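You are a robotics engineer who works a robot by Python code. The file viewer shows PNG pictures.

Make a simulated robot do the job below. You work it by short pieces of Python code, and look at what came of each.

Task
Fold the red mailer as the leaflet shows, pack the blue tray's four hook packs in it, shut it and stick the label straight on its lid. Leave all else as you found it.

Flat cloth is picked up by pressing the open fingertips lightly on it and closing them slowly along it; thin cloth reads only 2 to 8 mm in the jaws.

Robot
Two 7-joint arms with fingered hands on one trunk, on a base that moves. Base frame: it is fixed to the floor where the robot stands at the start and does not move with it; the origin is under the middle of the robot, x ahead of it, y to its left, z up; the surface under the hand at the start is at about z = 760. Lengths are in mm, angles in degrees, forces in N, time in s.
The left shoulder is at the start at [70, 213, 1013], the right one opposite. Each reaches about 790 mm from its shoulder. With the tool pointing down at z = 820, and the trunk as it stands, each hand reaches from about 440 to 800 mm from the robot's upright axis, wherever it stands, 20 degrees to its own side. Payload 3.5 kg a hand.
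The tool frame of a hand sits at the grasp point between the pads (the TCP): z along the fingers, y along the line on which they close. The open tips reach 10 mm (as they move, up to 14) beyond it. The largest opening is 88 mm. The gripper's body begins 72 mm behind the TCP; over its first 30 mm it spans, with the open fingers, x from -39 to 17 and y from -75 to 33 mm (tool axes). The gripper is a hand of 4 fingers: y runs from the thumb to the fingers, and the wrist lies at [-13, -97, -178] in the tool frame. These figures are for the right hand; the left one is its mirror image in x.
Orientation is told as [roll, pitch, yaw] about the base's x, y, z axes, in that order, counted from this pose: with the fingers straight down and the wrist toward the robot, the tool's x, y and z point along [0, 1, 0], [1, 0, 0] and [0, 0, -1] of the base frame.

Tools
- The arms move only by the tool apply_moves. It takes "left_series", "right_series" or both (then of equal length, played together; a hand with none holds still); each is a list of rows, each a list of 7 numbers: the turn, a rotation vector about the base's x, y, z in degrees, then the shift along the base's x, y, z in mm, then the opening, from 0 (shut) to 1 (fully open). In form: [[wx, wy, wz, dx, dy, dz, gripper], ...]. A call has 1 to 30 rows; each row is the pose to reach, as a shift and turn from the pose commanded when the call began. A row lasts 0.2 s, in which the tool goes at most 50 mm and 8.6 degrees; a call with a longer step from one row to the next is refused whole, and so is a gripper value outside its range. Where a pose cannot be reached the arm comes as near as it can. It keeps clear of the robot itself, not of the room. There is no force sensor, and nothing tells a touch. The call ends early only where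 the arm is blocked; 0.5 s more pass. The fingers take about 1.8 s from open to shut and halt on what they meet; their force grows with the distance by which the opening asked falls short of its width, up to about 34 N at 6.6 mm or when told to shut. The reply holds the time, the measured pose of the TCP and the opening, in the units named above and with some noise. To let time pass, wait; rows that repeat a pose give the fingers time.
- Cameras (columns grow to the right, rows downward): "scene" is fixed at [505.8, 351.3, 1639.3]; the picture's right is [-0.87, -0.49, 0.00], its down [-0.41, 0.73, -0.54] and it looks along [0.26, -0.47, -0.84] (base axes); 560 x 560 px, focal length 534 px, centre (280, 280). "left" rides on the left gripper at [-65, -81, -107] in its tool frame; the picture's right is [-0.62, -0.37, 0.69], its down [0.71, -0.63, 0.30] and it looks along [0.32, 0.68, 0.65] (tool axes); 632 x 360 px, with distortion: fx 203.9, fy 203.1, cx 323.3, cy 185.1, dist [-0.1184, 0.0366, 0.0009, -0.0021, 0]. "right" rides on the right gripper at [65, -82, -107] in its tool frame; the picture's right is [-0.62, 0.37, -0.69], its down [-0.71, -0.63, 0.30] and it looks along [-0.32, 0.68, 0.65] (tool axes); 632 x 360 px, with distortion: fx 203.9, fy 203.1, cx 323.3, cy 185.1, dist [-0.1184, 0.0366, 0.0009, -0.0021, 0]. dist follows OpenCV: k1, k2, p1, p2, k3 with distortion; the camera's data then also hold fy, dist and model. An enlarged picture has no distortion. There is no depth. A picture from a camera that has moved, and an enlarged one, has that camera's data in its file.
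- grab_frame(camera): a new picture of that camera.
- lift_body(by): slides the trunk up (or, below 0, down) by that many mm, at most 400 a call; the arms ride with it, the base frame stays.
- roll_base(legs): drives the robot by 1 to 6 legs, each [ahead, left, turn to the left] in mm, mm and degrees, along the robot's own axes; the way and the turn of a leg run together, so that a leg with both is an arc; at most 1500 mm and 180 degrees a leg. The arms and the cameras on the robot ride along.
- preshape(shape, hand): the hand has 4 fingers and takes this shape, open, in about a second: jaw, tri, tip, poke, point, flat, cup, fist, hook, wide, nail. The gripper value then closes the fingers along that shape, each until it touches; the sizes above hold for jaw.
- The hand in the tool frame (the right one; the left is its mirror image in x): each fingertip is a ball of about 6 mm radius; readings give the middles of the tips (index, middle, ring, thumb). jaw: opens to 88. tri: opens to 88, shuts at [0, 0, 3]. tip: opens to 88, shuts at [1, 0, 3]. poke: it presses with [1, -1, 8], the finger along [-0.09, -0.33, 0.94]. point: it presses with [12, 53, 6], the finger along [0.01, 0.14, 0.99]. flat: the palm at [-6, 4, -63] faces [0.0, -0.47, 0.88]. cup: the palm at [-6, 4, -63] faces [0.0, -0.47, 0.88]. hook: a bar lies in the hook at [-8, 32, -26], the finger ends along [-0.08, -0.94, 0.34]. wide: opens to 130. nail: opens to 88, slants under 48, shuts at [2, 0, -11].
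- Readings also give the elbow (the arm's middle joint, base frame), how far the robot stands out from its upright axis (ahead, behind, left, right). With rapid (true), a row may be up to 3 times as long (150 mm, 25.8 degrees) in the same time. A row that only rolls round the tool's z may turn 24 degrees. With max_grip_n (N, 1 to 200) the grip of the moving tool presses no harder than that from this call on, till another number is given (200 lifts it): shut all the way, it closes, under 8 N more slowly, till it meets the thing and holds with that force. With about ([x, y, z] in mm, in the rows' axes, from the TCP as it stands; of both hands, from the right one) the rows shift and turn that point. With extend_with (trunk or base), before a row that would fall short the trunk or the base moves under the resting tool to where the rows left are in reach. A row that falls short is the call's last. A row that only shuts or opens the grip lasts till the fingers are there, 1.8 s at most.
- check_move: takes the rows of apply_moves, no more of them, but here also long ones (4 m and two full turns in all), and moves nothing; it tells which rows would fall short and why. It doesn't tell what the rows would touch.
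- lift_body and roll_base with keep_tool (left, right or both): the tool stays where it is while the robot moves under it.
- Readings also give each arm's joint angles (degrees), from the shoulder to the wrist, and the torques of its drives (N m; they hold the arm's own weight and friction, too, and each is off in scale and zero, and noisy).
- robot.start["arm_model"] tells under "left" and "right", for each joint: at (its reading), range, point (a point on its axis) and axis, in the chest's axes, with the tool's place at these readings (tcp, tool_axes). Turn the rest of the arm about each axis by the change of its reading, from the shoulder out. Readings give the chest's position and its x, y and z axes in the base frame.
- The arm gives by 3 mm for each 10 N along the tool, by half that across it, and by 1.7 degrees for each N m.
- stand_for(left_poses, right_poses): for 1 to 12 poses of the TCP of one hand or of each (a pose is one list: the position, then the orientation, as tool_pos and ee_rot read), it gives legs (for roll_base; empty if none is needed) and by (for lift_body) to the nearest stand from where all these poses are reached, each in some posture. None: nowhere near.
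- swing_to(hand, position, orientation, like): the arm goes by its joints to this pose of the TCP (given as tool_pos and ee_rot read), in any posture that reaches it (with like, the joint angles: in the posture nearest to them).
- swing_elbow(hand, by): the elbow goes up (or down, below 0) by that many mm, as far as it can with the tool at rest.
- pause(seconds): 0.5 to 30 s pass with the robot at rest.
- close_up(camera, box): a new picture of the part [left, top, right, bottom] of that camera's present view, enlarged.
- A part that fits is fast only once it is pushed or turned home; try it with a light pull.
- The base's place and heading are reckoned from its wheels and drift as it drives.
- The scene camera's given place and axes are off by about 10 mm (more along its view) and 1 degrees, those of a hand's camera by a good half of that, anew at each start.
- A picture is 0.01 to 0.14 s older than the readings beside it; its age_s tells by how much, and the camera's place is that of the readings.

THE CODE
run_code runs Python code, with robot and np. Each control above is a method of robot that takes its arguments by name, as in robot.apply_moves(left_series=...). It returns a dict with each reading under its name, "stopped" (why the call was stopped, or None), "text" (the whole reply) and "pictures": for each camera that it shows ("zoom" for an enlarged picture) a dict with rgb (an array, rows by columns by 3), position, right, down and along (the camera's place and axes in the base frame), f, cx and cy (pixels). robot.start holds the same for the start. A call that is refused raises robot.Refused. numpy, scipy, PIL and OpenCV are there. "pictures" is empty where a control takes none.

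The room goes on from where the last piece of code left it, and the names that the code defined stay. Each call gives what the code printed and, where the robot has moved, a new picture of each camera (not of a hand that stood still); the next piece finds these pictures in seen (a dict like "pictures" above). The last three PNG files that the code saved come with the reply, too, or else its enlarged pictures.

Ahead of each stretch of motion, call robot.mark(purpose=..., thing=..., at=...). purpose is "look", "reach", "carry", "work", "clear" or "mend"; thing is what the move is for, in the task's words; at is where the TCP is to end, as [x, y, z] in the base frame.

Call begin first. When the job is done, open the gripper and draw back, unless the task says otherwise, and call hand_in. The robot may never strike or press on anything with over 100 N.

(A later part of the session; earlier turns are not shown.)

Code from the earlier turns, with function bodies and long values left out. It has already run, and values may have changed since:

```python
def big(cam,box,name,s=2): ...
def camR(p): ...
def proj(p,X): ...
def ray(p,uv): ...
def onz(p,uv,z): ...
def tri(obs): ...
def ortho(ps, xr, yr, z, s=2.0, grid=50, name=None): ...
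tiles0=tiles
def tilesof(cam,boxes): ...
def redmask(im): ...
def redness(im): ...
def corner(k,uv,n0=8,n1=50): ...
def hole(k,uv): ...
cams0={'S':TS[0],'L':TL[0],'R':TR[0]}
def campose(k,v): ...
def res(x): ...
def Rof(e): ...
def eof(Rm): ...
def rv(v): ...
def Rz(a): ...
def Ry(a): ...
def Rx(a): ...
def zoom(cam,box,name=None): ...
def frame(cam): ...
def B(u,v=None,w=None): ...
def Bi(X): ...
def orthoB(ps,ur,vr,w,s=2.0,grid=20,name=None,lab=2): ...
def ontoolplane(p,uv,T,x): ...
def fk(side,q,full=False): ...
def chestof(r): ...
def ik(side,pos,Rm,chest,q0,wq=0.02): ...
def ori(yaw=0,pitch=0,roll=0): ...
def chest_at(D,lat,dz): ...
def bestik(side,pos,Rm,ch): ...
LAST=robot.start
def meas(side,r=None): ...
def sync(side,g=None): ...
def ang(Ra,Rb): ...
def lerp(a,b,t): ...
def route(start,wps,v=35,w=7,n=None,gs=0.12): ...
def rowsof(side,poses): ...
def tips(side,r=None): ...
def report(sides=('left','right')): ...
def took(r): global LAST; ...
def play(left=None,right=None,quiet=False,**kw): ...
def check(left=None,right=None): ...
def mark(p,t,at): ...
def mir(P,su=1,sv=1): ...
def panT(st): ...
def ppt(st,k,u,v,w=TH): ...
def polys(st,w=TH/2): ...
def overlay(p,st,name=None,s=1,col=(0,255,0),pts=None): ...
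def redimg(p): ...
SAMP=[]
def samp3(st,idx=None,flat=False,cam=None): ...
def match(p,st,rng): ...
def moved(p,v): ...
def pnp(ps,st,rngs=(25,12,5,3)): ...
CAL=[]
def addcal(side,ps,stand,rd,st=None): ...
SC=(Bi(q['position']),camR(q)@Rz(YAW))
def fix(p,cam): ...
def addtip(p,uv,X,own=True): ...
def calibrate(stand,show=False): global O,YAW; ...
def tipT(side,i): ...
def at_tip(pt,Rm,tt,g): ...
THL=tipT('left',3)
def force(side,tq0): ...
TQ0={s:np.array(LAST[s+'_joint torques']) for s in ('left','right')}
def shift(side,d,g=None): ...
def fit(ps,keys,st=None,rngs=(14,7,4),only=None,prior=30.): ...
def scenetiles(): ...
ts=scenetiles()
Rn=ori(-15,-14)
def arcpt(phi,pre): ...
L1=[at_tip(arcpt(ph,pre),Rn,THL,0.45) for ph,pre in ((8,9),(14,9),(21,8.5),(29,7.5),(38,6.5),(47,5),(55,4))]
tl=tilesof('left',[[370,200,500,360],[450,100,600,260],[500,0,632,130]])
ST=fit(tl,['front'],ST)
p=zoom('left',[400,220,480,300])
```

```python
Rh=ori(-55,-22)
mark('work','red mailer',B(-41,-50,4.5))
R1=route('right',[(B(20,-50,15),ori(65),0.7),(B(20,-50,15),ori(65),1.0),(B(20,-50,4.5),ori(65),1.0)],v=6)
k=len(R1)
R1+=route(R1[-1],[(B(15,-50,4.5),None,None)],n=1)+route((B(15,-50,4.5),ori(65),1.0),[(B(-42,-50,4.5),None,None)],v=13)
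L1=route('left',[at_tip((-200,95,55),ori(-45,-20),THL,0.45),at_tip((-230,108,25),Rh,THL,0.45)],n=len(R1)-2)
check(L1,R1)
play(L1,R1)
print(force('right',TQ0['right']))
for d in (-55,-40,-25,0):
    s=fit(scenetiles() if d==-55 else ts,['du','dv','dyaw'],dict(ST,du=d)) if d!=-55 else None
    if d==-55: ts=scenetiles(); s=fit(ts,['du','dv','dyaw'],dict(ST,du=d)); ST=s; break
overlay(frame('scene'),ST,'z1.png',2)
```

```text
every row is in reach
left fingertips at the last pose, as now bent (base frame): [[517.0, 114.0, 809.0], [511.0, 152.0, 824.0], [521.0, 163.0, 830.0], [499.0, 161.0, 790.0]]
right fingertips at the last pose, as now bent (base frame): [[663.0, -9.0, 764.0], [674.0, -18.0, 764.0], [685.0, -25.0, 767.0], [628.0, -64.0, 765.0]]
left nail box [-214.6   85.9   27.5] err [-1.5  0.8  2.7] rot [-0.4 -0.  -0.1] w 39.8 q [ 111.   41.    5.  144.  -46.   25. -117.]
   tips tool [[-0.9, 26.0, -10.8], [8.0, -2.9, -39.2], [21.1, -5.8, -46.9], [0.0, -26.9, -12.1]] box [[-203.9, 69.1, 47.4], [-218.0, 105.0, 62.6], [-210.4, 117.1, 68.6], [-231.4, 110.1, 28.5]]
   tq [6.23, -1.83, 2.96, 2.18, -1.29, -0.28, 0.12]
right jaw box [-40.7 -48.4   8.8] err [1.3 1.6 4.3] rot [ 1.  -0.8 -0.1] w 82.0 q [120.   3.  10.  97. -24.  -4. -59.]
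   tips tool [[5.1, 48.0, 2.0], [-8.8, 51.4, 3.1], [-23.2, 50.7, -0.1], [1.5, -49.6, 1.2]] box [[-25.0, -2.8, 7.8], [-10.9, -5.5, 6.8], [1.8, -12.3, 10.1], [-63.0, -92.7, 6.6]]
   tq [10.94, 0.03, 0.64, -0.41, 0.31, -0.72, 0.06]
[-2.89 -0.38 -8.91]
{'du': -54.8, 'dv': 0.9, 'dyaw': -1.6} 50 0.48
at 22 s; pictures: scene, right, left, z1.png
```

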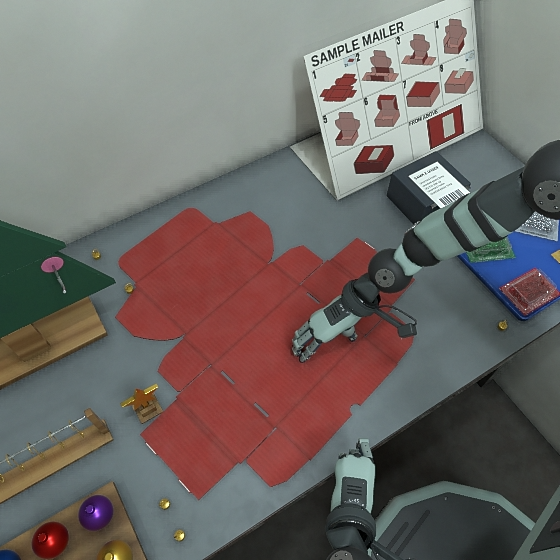

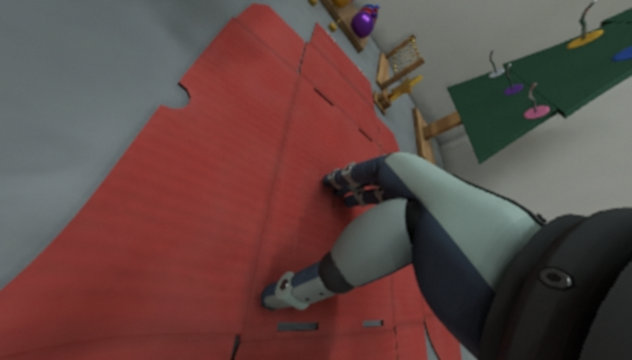

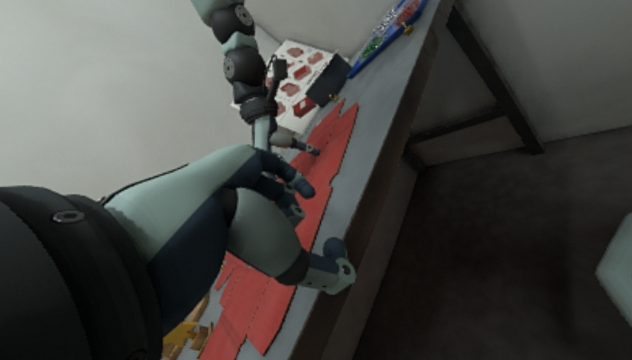

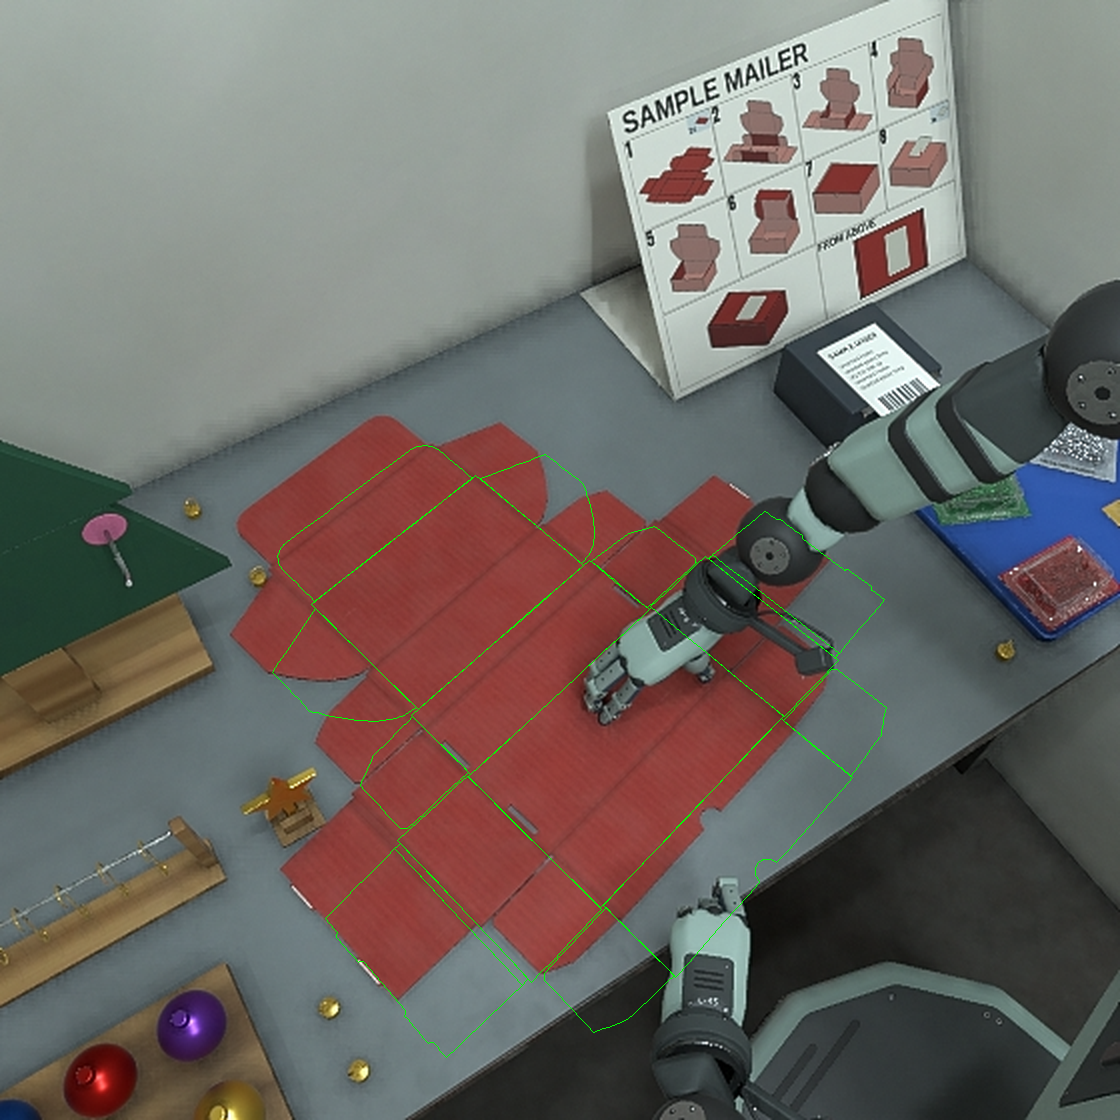

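```python
ST.update(du=6.3,dv=-0.1,dyaw=-0.9); ST=fit(ts,['du','dv','dyaw'])
mark('mend','red mailer',B(-15,-85,35))
play(right=route('right',[shift('right',(5,-5,22)),(B(-15,-85,35),ori(60,10),1.0)],v=20))
took(robot.preshape(shape='flat',hand='right')); report(['right'])
p=zoom('left',[235,105,335,175]); overlay(p,ST,'z1.png',2,pts=tips('right'))
```

```text
{'du': 6.2, 'dv': -0.1, 'dyaw': -0.9} 441 0.16
right jaw box [-15.7 -86.1  35.9] err [-0.7 -1.1  0.9] rot [ 0.4 -0.  -0.2] w 82.5 q [124.   0.   8.  91. -16. -17. -50.]
   tips tool [[5.1, 48.0, 2.0], [-8.3, 50.5, 4.5], [-23.2, 50.7, -0.1], [0.3, -50.0, 1.3]] box [[3.5, -42.9, 25.9], [16.1, -47.9, 23.0], [29.5, -54.6, 27.5], [-40.8, -128.8, 43.0]]
   tq [14.74, 0.25, 1.72, -3.69, -0.56, 0.15, 0.11]
right flat box [-15.7 -86.1  35.8] err [-0.7 -1.1  0.8] rot [ 0.4 -0.  -0.2] w 0.0 q [124.   0.   8.  91. -16. -17. -50.]
   tips tool [[8.3, 76.4, -15.5], [-8.9, 85.6, -12.1], [-27.2, 79.0, -16.1], [40.5, 43.0, -36.0]] box [[16.4, -14.6, 38.4], [35.5, -15.9, 33.4], [48.4, -30.2, 38.4], [-26.2, -24.0, 64.3]]
   tq [15.13, 0.62, 1.77, -3.38, -0.61, 0.31, 0.12]
at 24 s; pictures: scene, right, z1.png
```

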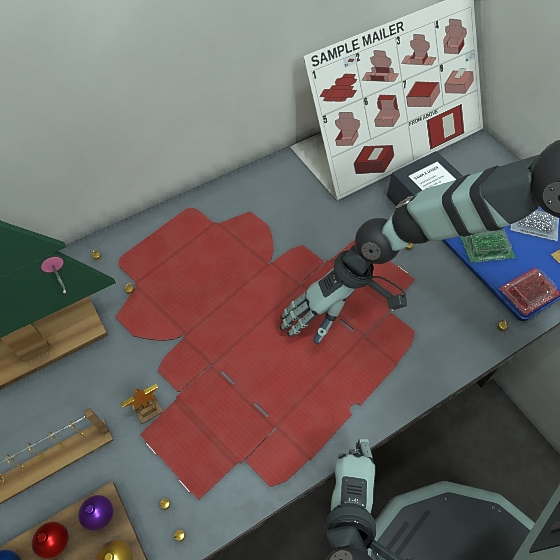

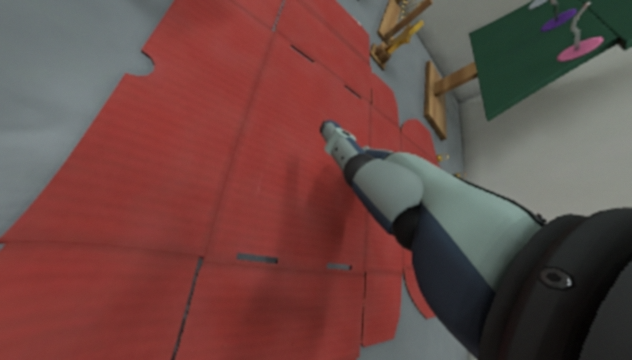

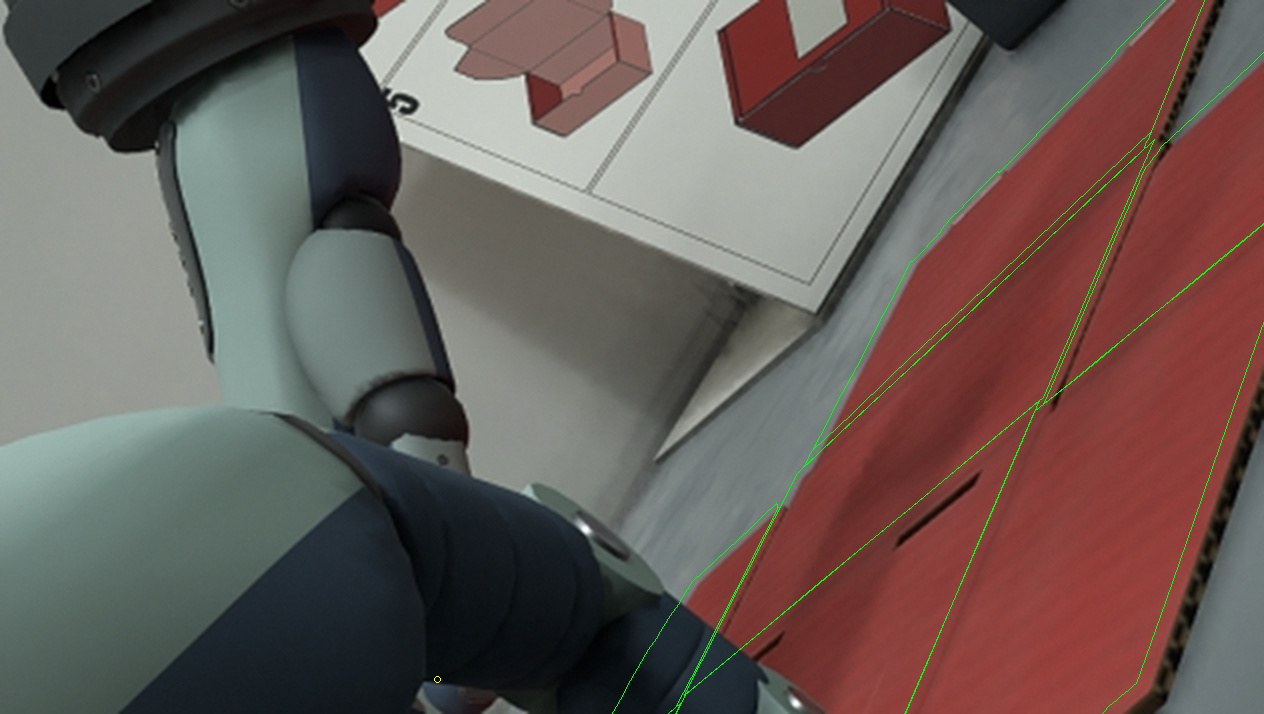

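```python
FLR=tipT('right',1); Rf=ori(60,8)
TQ0['right']=np.array(LAST['right_joint torques'])
mark('work','red mailer',at_tip((-17,-10,-1),Rf,FLR,1.0)[0])
R1=route('right',[at_tip((45,-10,12),Rf,FLR,1.0)],v=14); R1+=route(R1[-1],[at_tip((45,-10,-1),Rf,FLR,1.0)],v=5)
R1+=route(R1[-1],[at_tip((40,-10,-1),Rf,FLR,1.0)],n=1); R1+=route(R1[-1],[at_tip((-19,-10,-1),Rf,FLR,1.0)],v=13)
play(right=R1)
print(force('right',TQ0['right']))
ts=scenetiles()
def search(ps,st,key,vals,only=None,rng=6):
    sc=[sum(1 for p in ps for m in match(p,dict(st,**{key:v}),rng) if only is None or SAMP[m[0]][0] in only) for v in vals]
    print(key,dict(zip(vals,sc))); return dict(st,**{key:float(vals[int(np.argmax(sc))])})
ST=search(ts,ST,'du',list(range(-60,10,6))); ST=fit(ts,['du','dv','dyaw'])
overlay(frame('scene'),ST,'z1.png',2)
```

```text
right flat box [-71.4 -82.2  -1. ] err [-1.5 -1.8  0.1] rot [ 0.3 -0.1 -0.3] w 0.0 q [124.   1.   8. 104. -18.  -3. -54.]
   tips tool [[9.9, 78.2, -18.3], [-7.1, 92.0, -21.7], [-28.5, 81.7, -20.0], [34.4, 47.7, -40.4]] box [[-39.6, -8.2, 6.7], [-17.8, -4.6, 8.2], [-4.6, -24.4, 7.8], [-74.5, -19.4, 32.7]]
   tq [13.95, -0.05, 1.74, -2.54, -0.51, 0.15, 0.14]
[-0.48  0.65 -3.  ]
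du {-60: 45, -54: 35, -48: 38, -42: 44, -36: 51, -30: 56, -24: 62, -18: 84, -12: 100, -6: 106, 0: 167, 6: 432}
{'du': 6.3, 'dv': 0.1, 'dyaw': -0.8} 429 0.16
at 27 s; pictures: scene, right, z1.png
```

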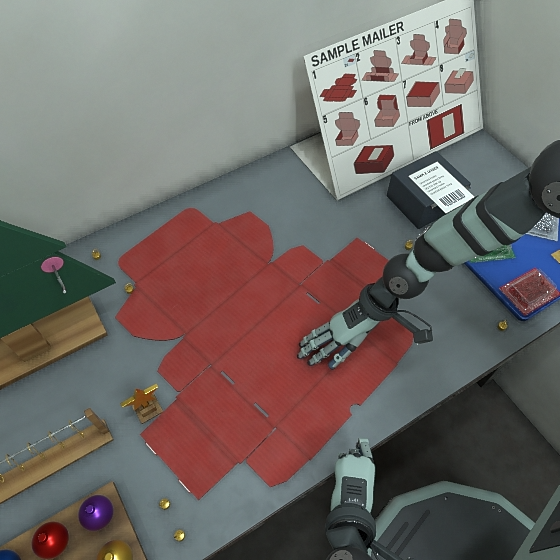

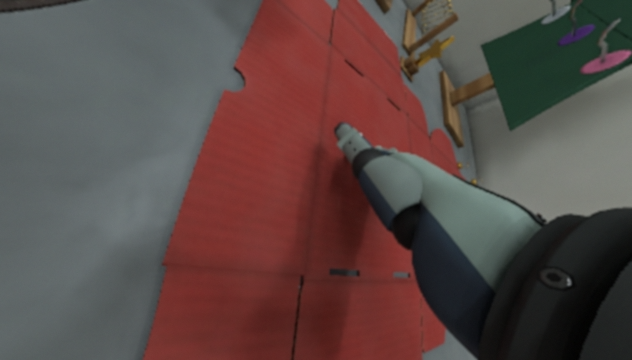

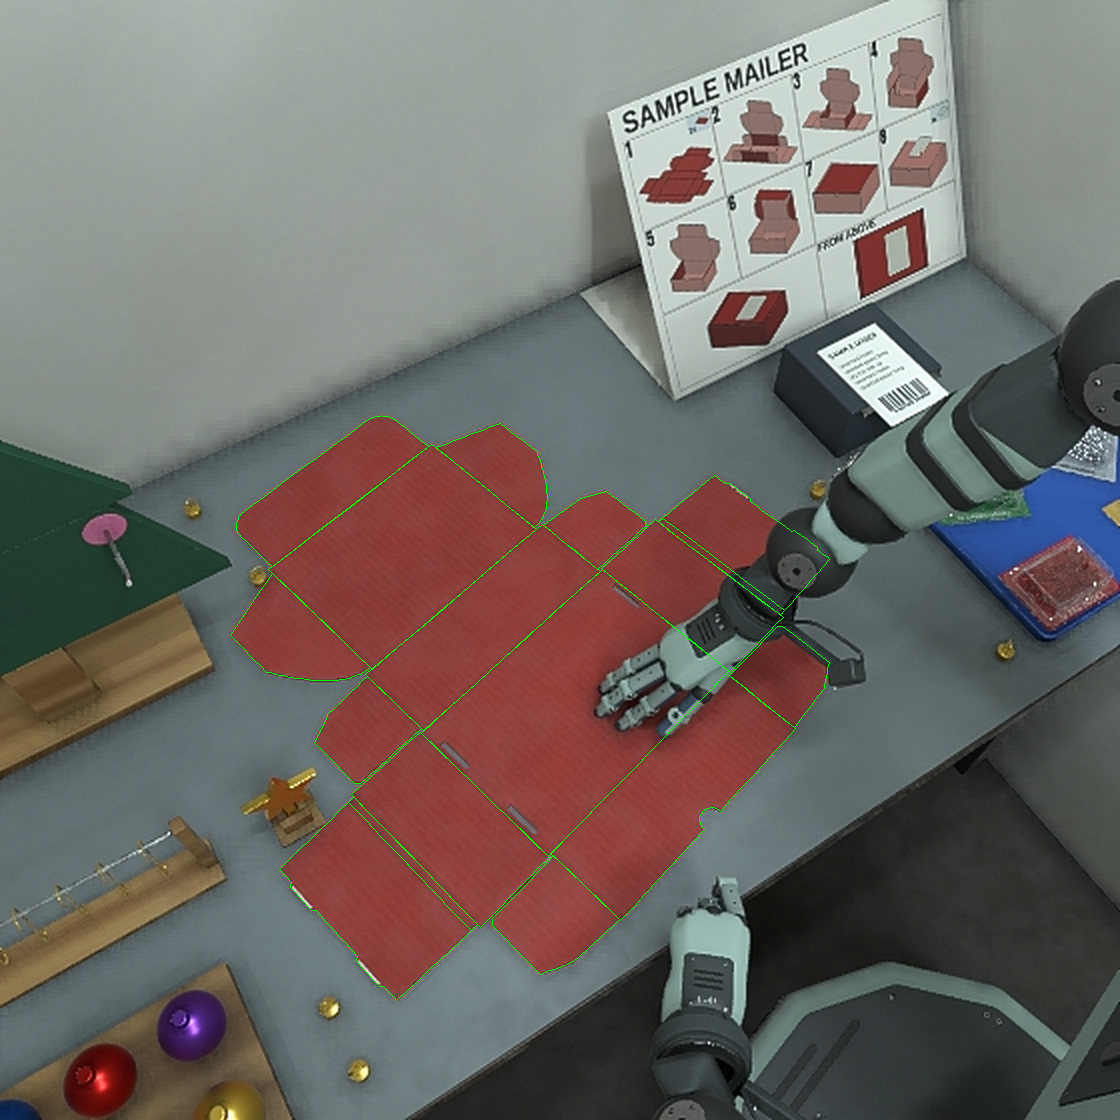

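```python
def triB(rays):
    A=np.zeros((3,3));b=np.zeros(3)
    for o,d in rays:
        d=d/np.linalg.norm(d); M=np.eye(3)-np.outer(d,d); A+=M; b+=M@o
    return np.linalg.solve(A,b)
def Lray(px,py):
    X=np.array([1100-py/2,300-px/2,762.]); p=cams0['L']; dc=camR(p)@(X-p['position']); return CAL[0]['pos'],dc@CAL[0]['R']
def Sray(px,py):
    X=np.array([260-py/4,300-px/4,1.4]); return SC[0],X-SC[0]
for n,a,b in (('right arm',(384,542),(226,205)),('left arm',(126,472),(79,128)),('right leg',(320,595),(207,387))):
    print(n,triB([Sray(*a),Lray(*b)]))
print('scene cam',SC[0])
IXL=tipT('left',0); Rl=ori(0,8); Rf2=ori(15,0)
Lp=route('left',[at_tip((-150,100,70),ori(-35,-10),IXL,0.45),at_tip((150,145,60),Rl,IXL,0.45),at_tip((174,150,20),Rl,IXL,0.45)],v=42)
Lp+=route(Lp[-1],[at_tip((174,150,3),Rl,IXL,0.45)],v=6)
Rp=route('right',[shift('right',(5,-10,30)),at_tip((95,-215,40),Rf2,FLR,1.0),at_tip((100,-232,18),Rf2,FLR,1.0)],n=len(Lp)-3)
Rp+=route(Rp[-1],[at_tip((100,-232,2),Rf2,FLR,1.0)],n=3)
check(Lp,Rp); print(len(Lp))
```

```text
right arm [ 97.28 211.2   63.35]
left arm [114.17 270.68  62.41]
right leg [100.65 222.    26.95]
scene cam [-258.22  299.77  878.7 ]
left hand would fall short: row 2, 3 (row 2: joint 4 at its end (1 is at the shoulder); short by 17.0 mm and 7.0 degrees; another posture of the arm reaches the last pose; with extend_with the robot looks for a place from which the rows are in reach)
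left fingertips at the last pose, as now bent (base frame): [[902.0, 111.0, 767.0], [880.0, 125.0, 799.0], [881.0, 138.0, 807.0], [851.0, 124.0, 776.0]]
right fingertips at the last pose, as now bent (base frame): [[737.0, -228.0, 771.0], [752.0, -244.0, 775.0], [742.0, -265.0, 773.0], [705.0, -205.0, 793.0]]
15
at 27 s; pictures: scene
```

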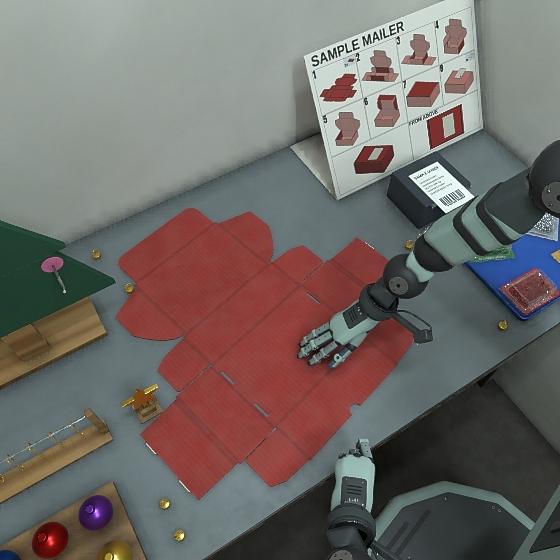

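```python
Lp=route('left',[at_tip((-90,80,70),ori(-42,-10),IXL,0.45),at_tip((150,145,55),Rl,IXL,0.45),at_tip((174,150,20),Rl,IXL,0.45)],v=42)
Lp+=route(Lp[-1],[at_tip((174,150,3),Rl,IXL,0.45)],v=6)
Rp=route('right',[shift('right',(5,-10,30)),at_tip((95,-215,40),Rf2,FLR,1.0),at_tip((100,-232,18),Rf2,FLR,1.0)],n=len(Lp)-4)
Rp+=route(Rp[-1],[at_tip((100,-232,2),Rf2,FLR,1.0)],n=4)
r=check(Lp,Rp)
if 'short' not in r['text']:
    mark('reach','far edges of the red mailer',Lp[-1][0])
    play(Lp,Rp)
    p=zoom('left',[250,140,370,230]); overlay(p,ST,'z1.png',2,pts=tips('left'))
    p=zoom('scene',[290,200,400,310]); overlay(p,ST,'z2.png',2,pts=tips('right'))
```

```text
every row is in reach
left fingertips at the last pose, as now bent (base frame): [[902.0, 111.0, 767.0], [880.0, 125.0, 799.0], [881.0, 138.0, 807.0], [851.0, 124.0, 776.0]]
right fingertips at the last pose, as now bent (base frame): [[737.0, -228.0, 771.0], [752.0, -244.0, 775.0], [742.0, -265.0, 773.0], [705.0, -205.0, 793.0]]
left nail box [146.2 151.4  -2.3] err [-0.5  0.5  1.8] rot [-0.  -0.2 -0.4] w 39.8 q [100.  -2.  11.  45.  12. -25.  -7.]
   tips tool [[-0.9, 26.0, -10.8], [8.0, -2.9, -39.2], [21.1, -5.8, -46.9], [0.0, -26.9, -12.1]] box [[173.5, 150.3, 4.9], [148.7, 159.4, 36.9], [147.0, 172.5, 45.0], [121.2, 151.6, 13.3]]
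   tq [12.74, 0.33, 1.0, -3.46, -0.13, 0.24, 0.12]
right flat box [  14.  -247.9  -10.3] err [-1.  -2.3 -0.2] rot [-0.1 -0.   0.1] w 0.0 q [120.  17.  -0.  98. -11.  10. -31.]
   tips tool [[9.9, 78.2, -18.3], [-8.4, 89.3, -15.7], [-28.5, 81.7, -20.0], [34.4, 47.7, -40.4]] box [[86.9, -217.9, 8.0], [102.4, -232.6, 5.4], [100.3, -254.0, 9.8], [51.1, -202.1, 30.0]]
   tq [14.04, -2.56, 1.89, -2.83, -0.45, 0.35, 0.15]
at 31 s; pictures: scene, right, left, z1.png, z2.png
```

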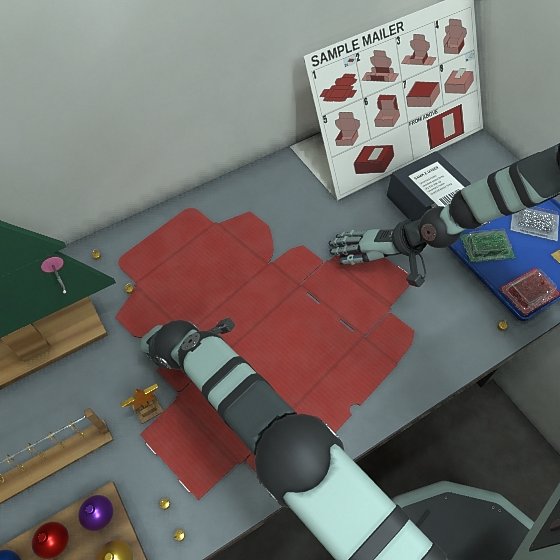

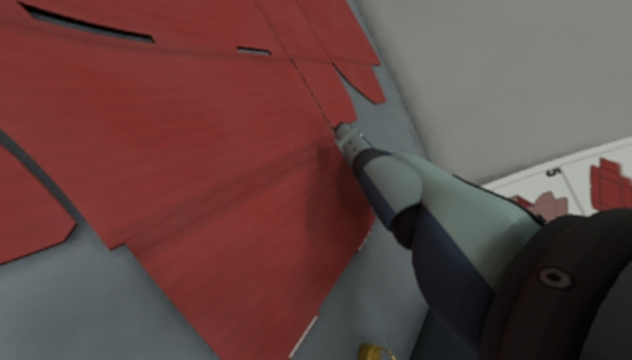

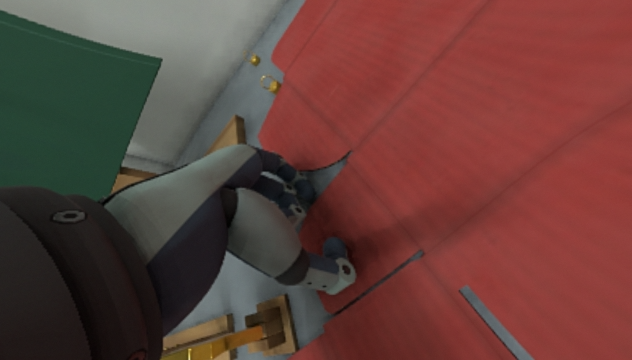

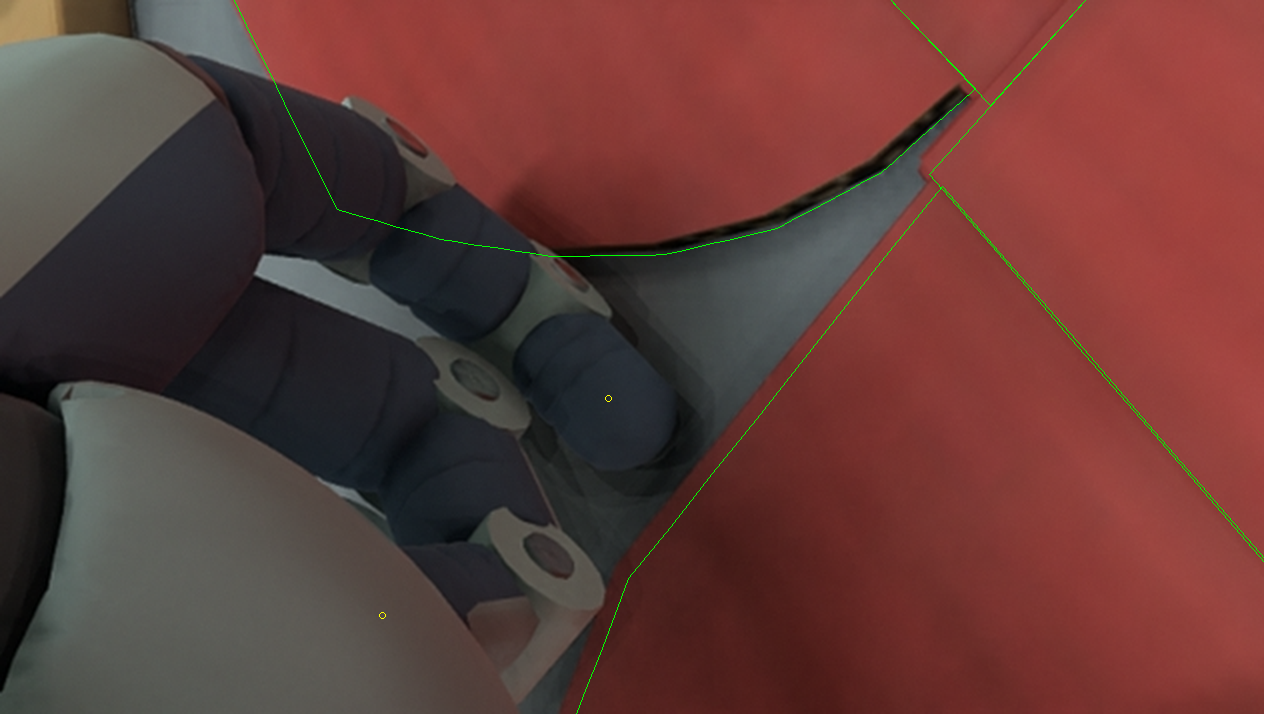

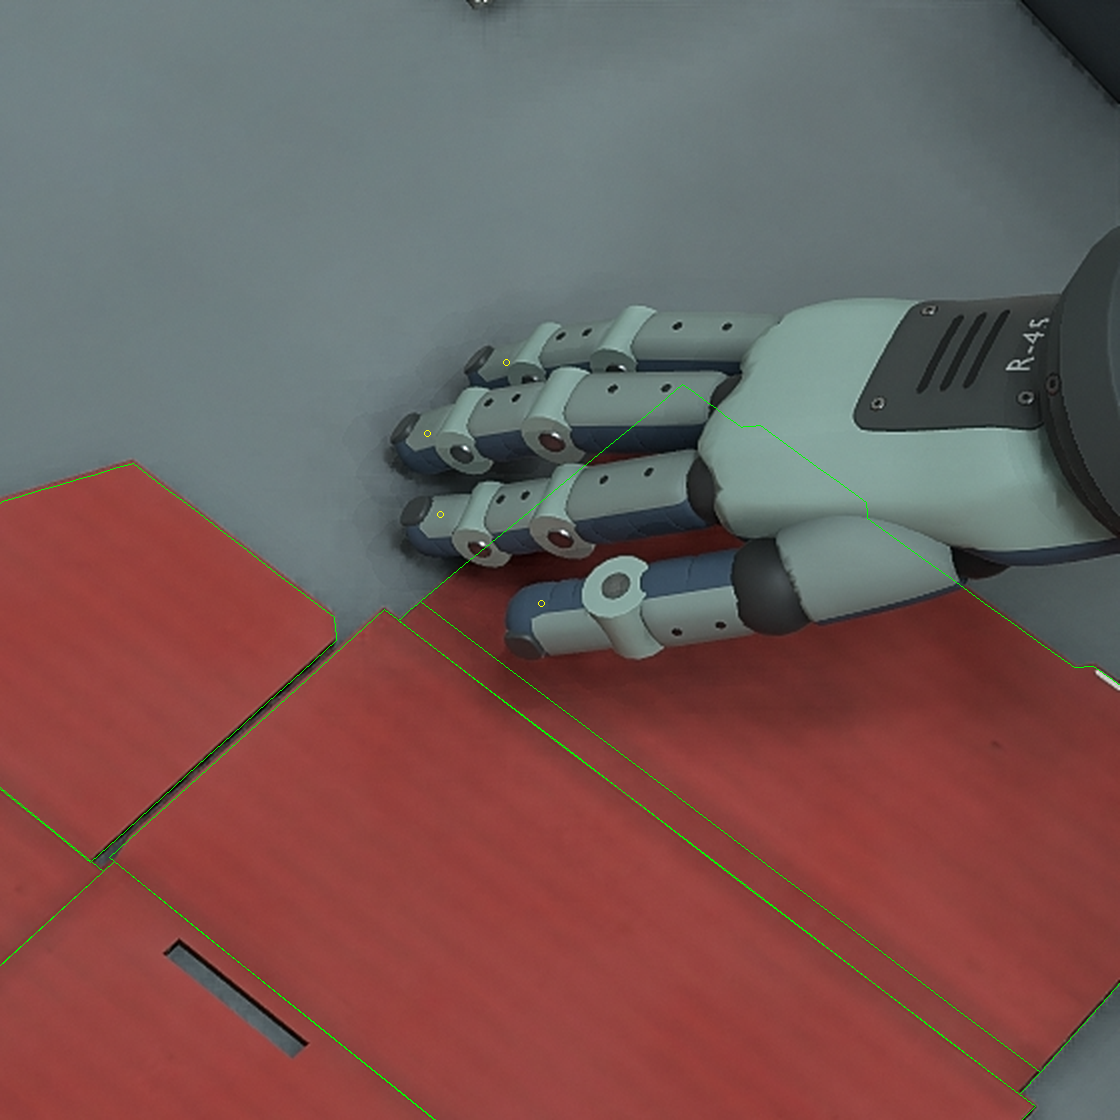

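```python
mark('work','red mailer',shift('left',(-71,0,0))[0])
Lp=route('left',[shift('left',(-8,0,0))],n=2); Lp+=route(Lp[-1],[shift('left',(-71,0,0))],n=6)
Rp=route('right',[shift('right',(-1,0,-3.5)),shift('right',(-7,0,-3.5))],n=2); Rp+=route(Rp[-1],[shift('right',(-68,0,-3.5))],n=6)
play(Lp,Rp)
ts=scenetiles(); ST=search(ts,ST,'du',list(range(-66,10,6))); ST=fit(ts,['du','dv','dyaw'])
overlay(frame('scene'),ST,'z1.png',2)
```

```text
left nail box [ 74.6 150.5  -3.8] err [-1.2 -0.4  0.3] rot [-0.1 -0.4 -0.1] w 40.4 q [113.   1.  13.  77.  13.  -7.  -4.]
   tips tool [[-0.9, 26.0, -10.8], [8.0, -2.9, -39.2], [21.1, -5.8, -46.9], [0.0, -26.9, -12.1]] box [[101.8, 149.5, 3.5], [76.9, 158.6, 35.4], [75.1, 171.7, 43.4], [49.5, 150.6, 11.8]]
   tq [10.41, -0.16, 1.65, -2.33, -0.18, 0.03, 0.1]
right flat box [ -55.3 -246.8  -13.7] err [-2.3 -1.3 -0.1] rot [ 0.1 -0.3  0. ] w 0.0 q [125.  20.  -3. 114. -13.  22. -38.]
   tips tool [[10.0, 79.5, -18.3], [-8.9, 88.8, -17.4], [-28.5, 81.7, -20.0], [34.4, 47.7, -40.4]] box [[18.8, -216.6, 5.0], [32.7, -232.4, 4.2], [30.9, -253.2, 6.7], [-18.4, -201.3, 27.0]]
   tq [11.91, -2.54, 1.85, -1.53, -0.48, 0.12, 0.14]
du {-66: 88, -60: 103, -54: 140, -48: 152, -42: 112, -36: 75, -30: 74, -24: 71, -18: 57, -12: 53, -6: 54, 0: 52, 6: 46}
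{'du': -52.8, 'dv': -8.9, 'dyaw': 1.9} 339 0.18
at 33 s; pictures: scene, right, left, z1.png
```

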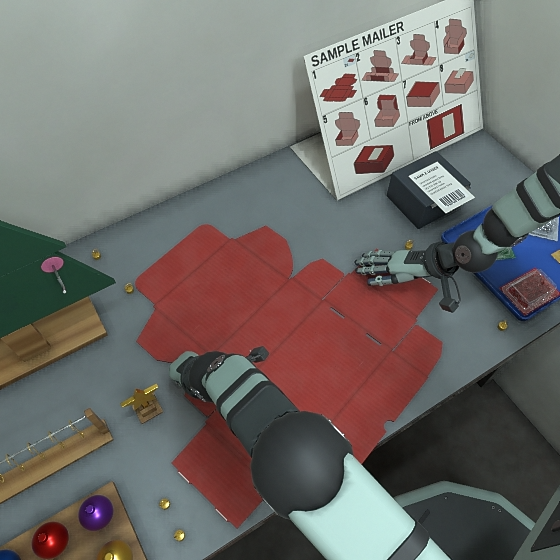

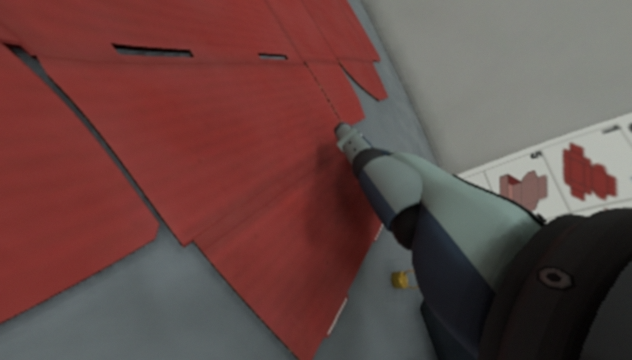

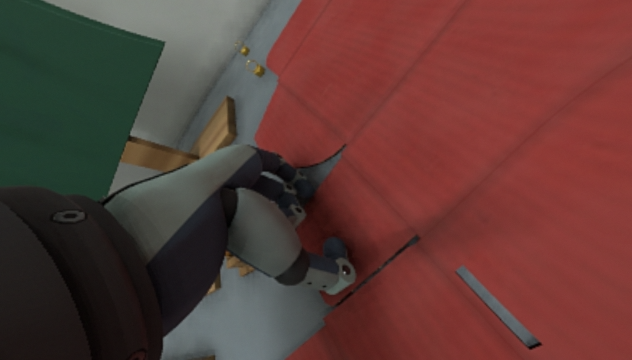

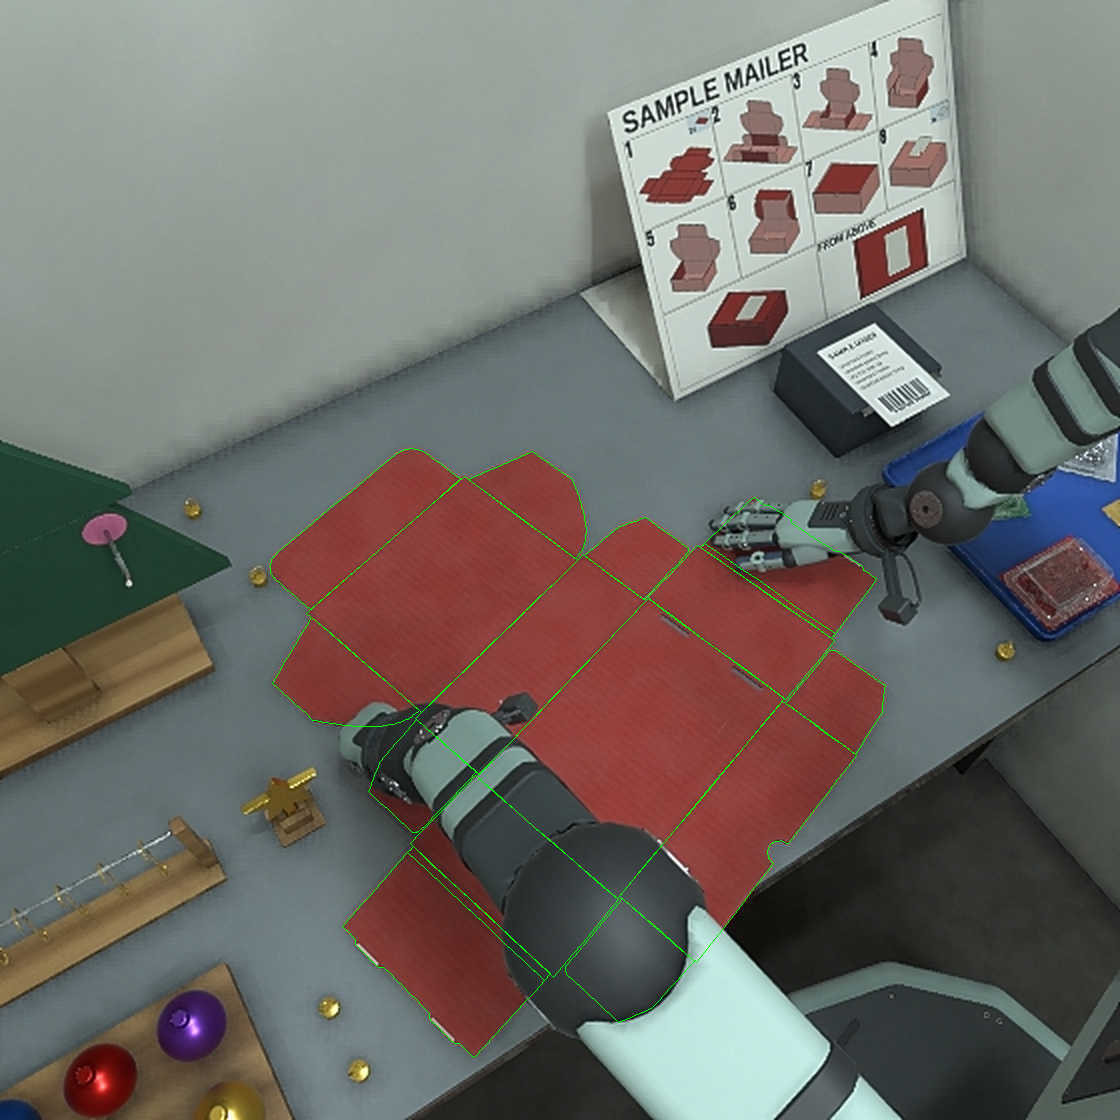

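```python
def Fb(u,v=None,w=None):
    a=np.asarray(u,float) if v is None else np.array([u,v,w],float)
    return a@Rz(ST['dyaw']).T+np.array([ST['du'],ST['dv'],0])
def Fi(Xb): return (np.asarray(Xb,float)-np.array([ST['du'],ST['dv'],0]))@Rz(ST['dyaw'])
def F(u,v=None,w=None): return B(Fb(u,v,w))
def oF(yaw=0,pitch=0,roll=0): return ori(yaw+ST['dyaw'],pitch,roll)
def ftip(pt,Rm,tt,g): return (F(pt)-Rm@tt,Rm,g)
THL=np.array([-0.4,-26.6,-11.4]); Rh=oF(-57,-22)
mark('reach','front wall of the red mailer',ftip((-173,112,-11),Rh,THL,0.45)[0])
Lp=route('left',[shift('left',(3,-3,30)),ftip((-60,115,70),oF(-45,-12),THL,0.45),ftip((-170,115,45),Rh,THL,0.45),ftip((-174,114,25),Rh,THL,0.45)],v=42)
Rp=route('right',[shift('right',(3,0,25)),(F(8,-35,45),oF(65),1.0)],n=len(Lp))
r=check(Lp+route(Lp[-1],[ftip((-173,112,-13),Rh,THL,0.45),ftip((-150,105,-13),Rh,THL,0.45)],v=20),Rp)
if 'short' not in r['text']:
    play(Lp,Rp,quiet=True)
    took(robot.preshape(shape='jaw',hand='right'))
    TQ0={s:np.array(LAST[s+'_joint torques']) for s in ('left','right')}
    Lp=route('left',[ftip((-173,112,-13),Rh,THL,0.45)],n=5)
    Rp=route('right',[(F(8,-35,16),oF(65),0.65)],n=3); Rp+=route(Rp[-1],[(F(8,-35,3.5),oF(65),0.6)],n=3)
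    play(Lp,Rp); print(force('right',TQ0['right']))
    p=zoom('left',[260,190,400,320]); overlay(p,ST,'z1.png',2,pts=tips('left'))
```

```text
every row is in reach
left fingertips at the last pose, as now bent (base frame): [[536.0, 92.0, 771.0], [530.0, 130.0, 786.0], [540.0, 140.0, 792.0], [518.0, 138.0, 752.0]]
right fingertips at the last pose, as now bent (base frame): [[686.0, 40.0, 827.0], [706.0, 36.0, 825.0], [717.0, 19.0, 828.0], [647.0, 27.0, 848.0]]
left nail box [-215.    73.7  -11.9] err [-2.5 -0.1  1.7] rot [-0.2  0.1  0.2] w 40.2 q [  99.   36.   10.  137.  -52.   28. -120.]
   tips tool [[-0.9, 26.0, -10.8], [8.0, -2.9, -39.2], [21.1, -5.8, -46.9], [0.0, -26.9, -12.1]] box [[-204.2, 56.9, 7.9], [-218.4, 92.7, 23.3], [-210.9, 104.8, 29.3], [-231.9, 97.9, -10.8]]
   tq [6.5, -0.89, 3.11, 2.23, -1.25, -0.36, 0.13]
right jaw box [-45.6 -43.2  11.6] err [-1.9  0.4  8.1] rot [ 0.4 -0.4  0.2] w 54.8 q [120.   2.  10.  97. -24.  -6. -59.]
   tips tool [[4.3, 34.4, 3.3], [-8.7, 30.9, 3.2], [-22.7, 32.4, -0.3], [-0.3, -32.9, 3.2]] box [[-36.1, -9.8, 8.6], [-25.5, -18.1, 8.7], [-12.0, -22.2, 12.3], [-58.1, -73.6, 8.1]]
   tq [8.95, -0.93, -0.23, -0.64, 1.13, -0.22, -0.05]
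[  0.72  -0.28 -13.68]
at 40 s; pictures: scene, right, left, z1.png
```

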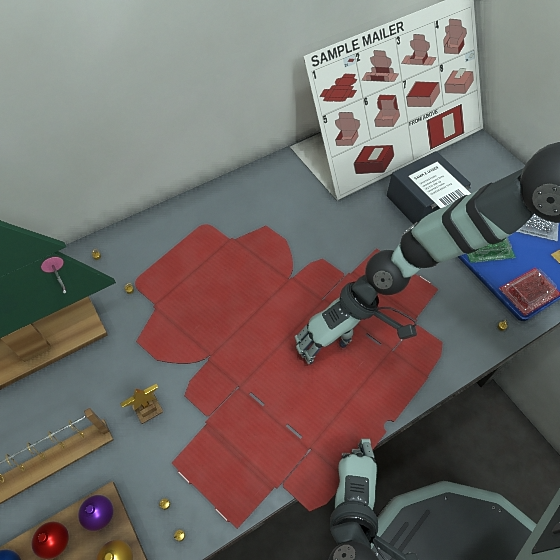

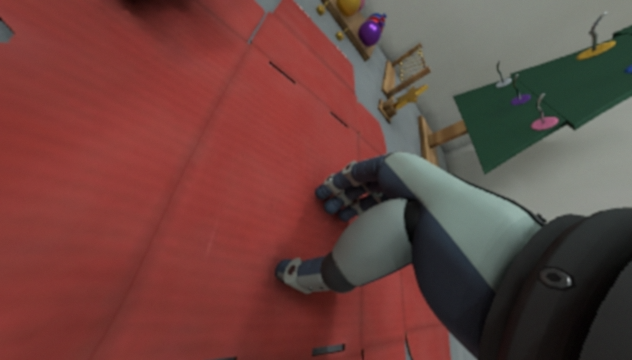

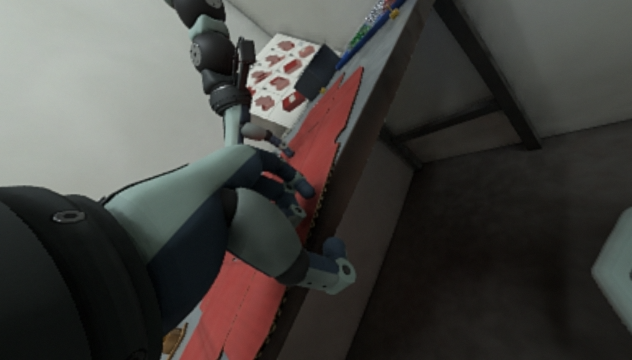

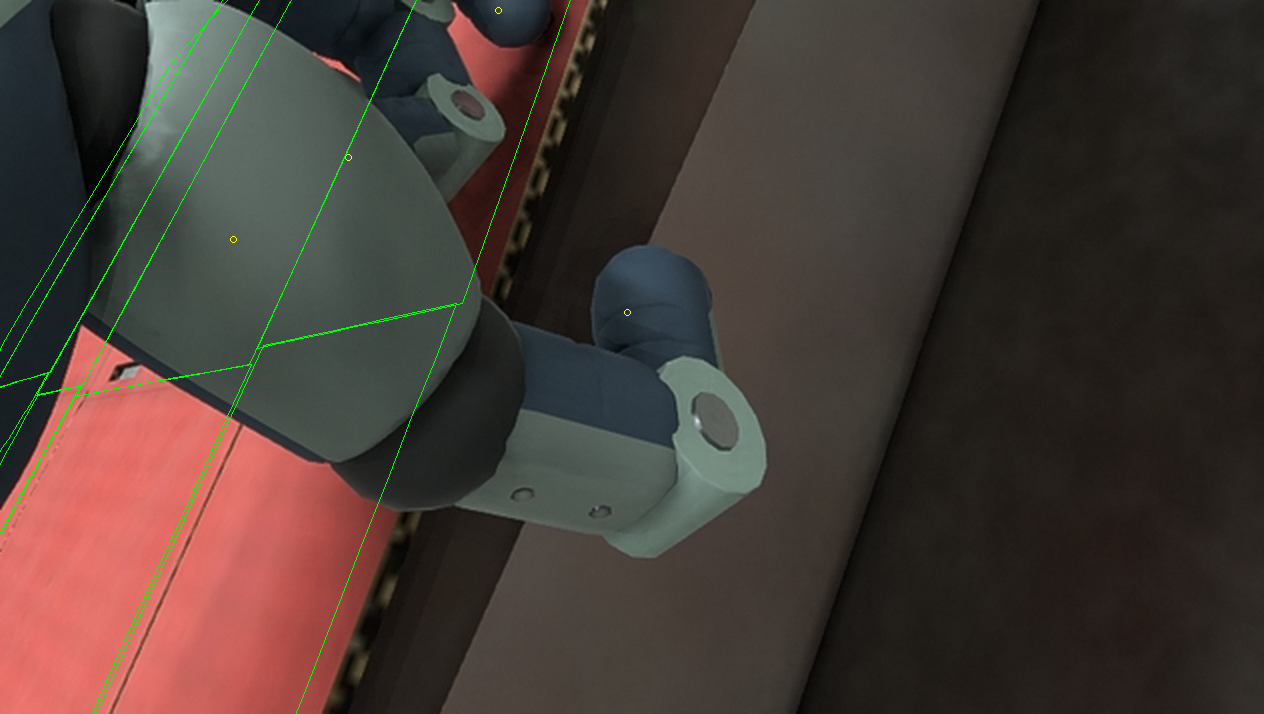

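```python
def fw(phi,r,v):
    c,s=np.cos(np.radians(phi)),np.sin(np.radians(phi)); return (-78.5-r*c-8*s,v,0.75+r*s-8*c)
TQ0['left']=np.array(LAST['left_joint torques'])
Lp=[ftip(p,Rh,THL,0.45) for p in ((-162,108,-13),(-152,105,-12.5),(-149.5,104,-8),fw(8,70,102),fw(17,68,98))]
Lp+=[ftip(fw(28,66,92),oF(-53,-22),THL,0.45),ftip(fw(40,65,85),oF(-48,-21),THL,0.45)]
mark('work','front wall of the red mailer',Lp[-1][0])
check(Lp); play(Lp); print(force('left',TQ0['left']),force('right',TQ0['right']))
ts=scenetiles(); ST=search(ts,ST,'front',list(range(0,60,6)),only=['front','eFL','eFR']); ST=fit(ts,['du','dv','dyaw','front'])
overlay(frame('left'),ST,'z1.png',2)
```

```text
every row is in reach
left fingertips at the last pose, as now bent (base frame): [[556.0, 72.0, 819.0], [544.0, 109.0, 835.0], [552.0, 120.0, 841.0], [531.0, 115.0, 801.0]]
left nail box [-170.    52.7   36.6] err [-1.3  1.5  1.3] rot [-0.3 -0.3 -0.1] w 41.6 q [112.  29.  14. 139. -43.  42. -98.]
   tips tool [[-0.9, 26.0, -10.8], [8.0, -2.9, -39.2], [21.1, -5.8, -46.9], [-1.2, -27.3, -11.3]] box [[-156.6, 37.4, 56.1], [-175.9, 70.5, 72.0], [-170.3, 83.5, 78.2], [-191.2, 73.2, 37.2]]
   tq [8.57, -1.12, 5.03, 1.22, -2.4, 0.02, 0.16]
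[ 3.91 -1.07  3.59] [ -2.15  -1.12 -11.46]
front {0: 4, 6: 4, 12: 4, 18: 4, 24: 4, 30: 5, 36: 9, 42: 44, 48: 5, 54: 8}
{'du': -50.1, 'dv': -16.7, 'dyaw': 2.2, 'front': 37.3} 416 0.18
at 42 s; pictures: scene, right, left, z1.png
```

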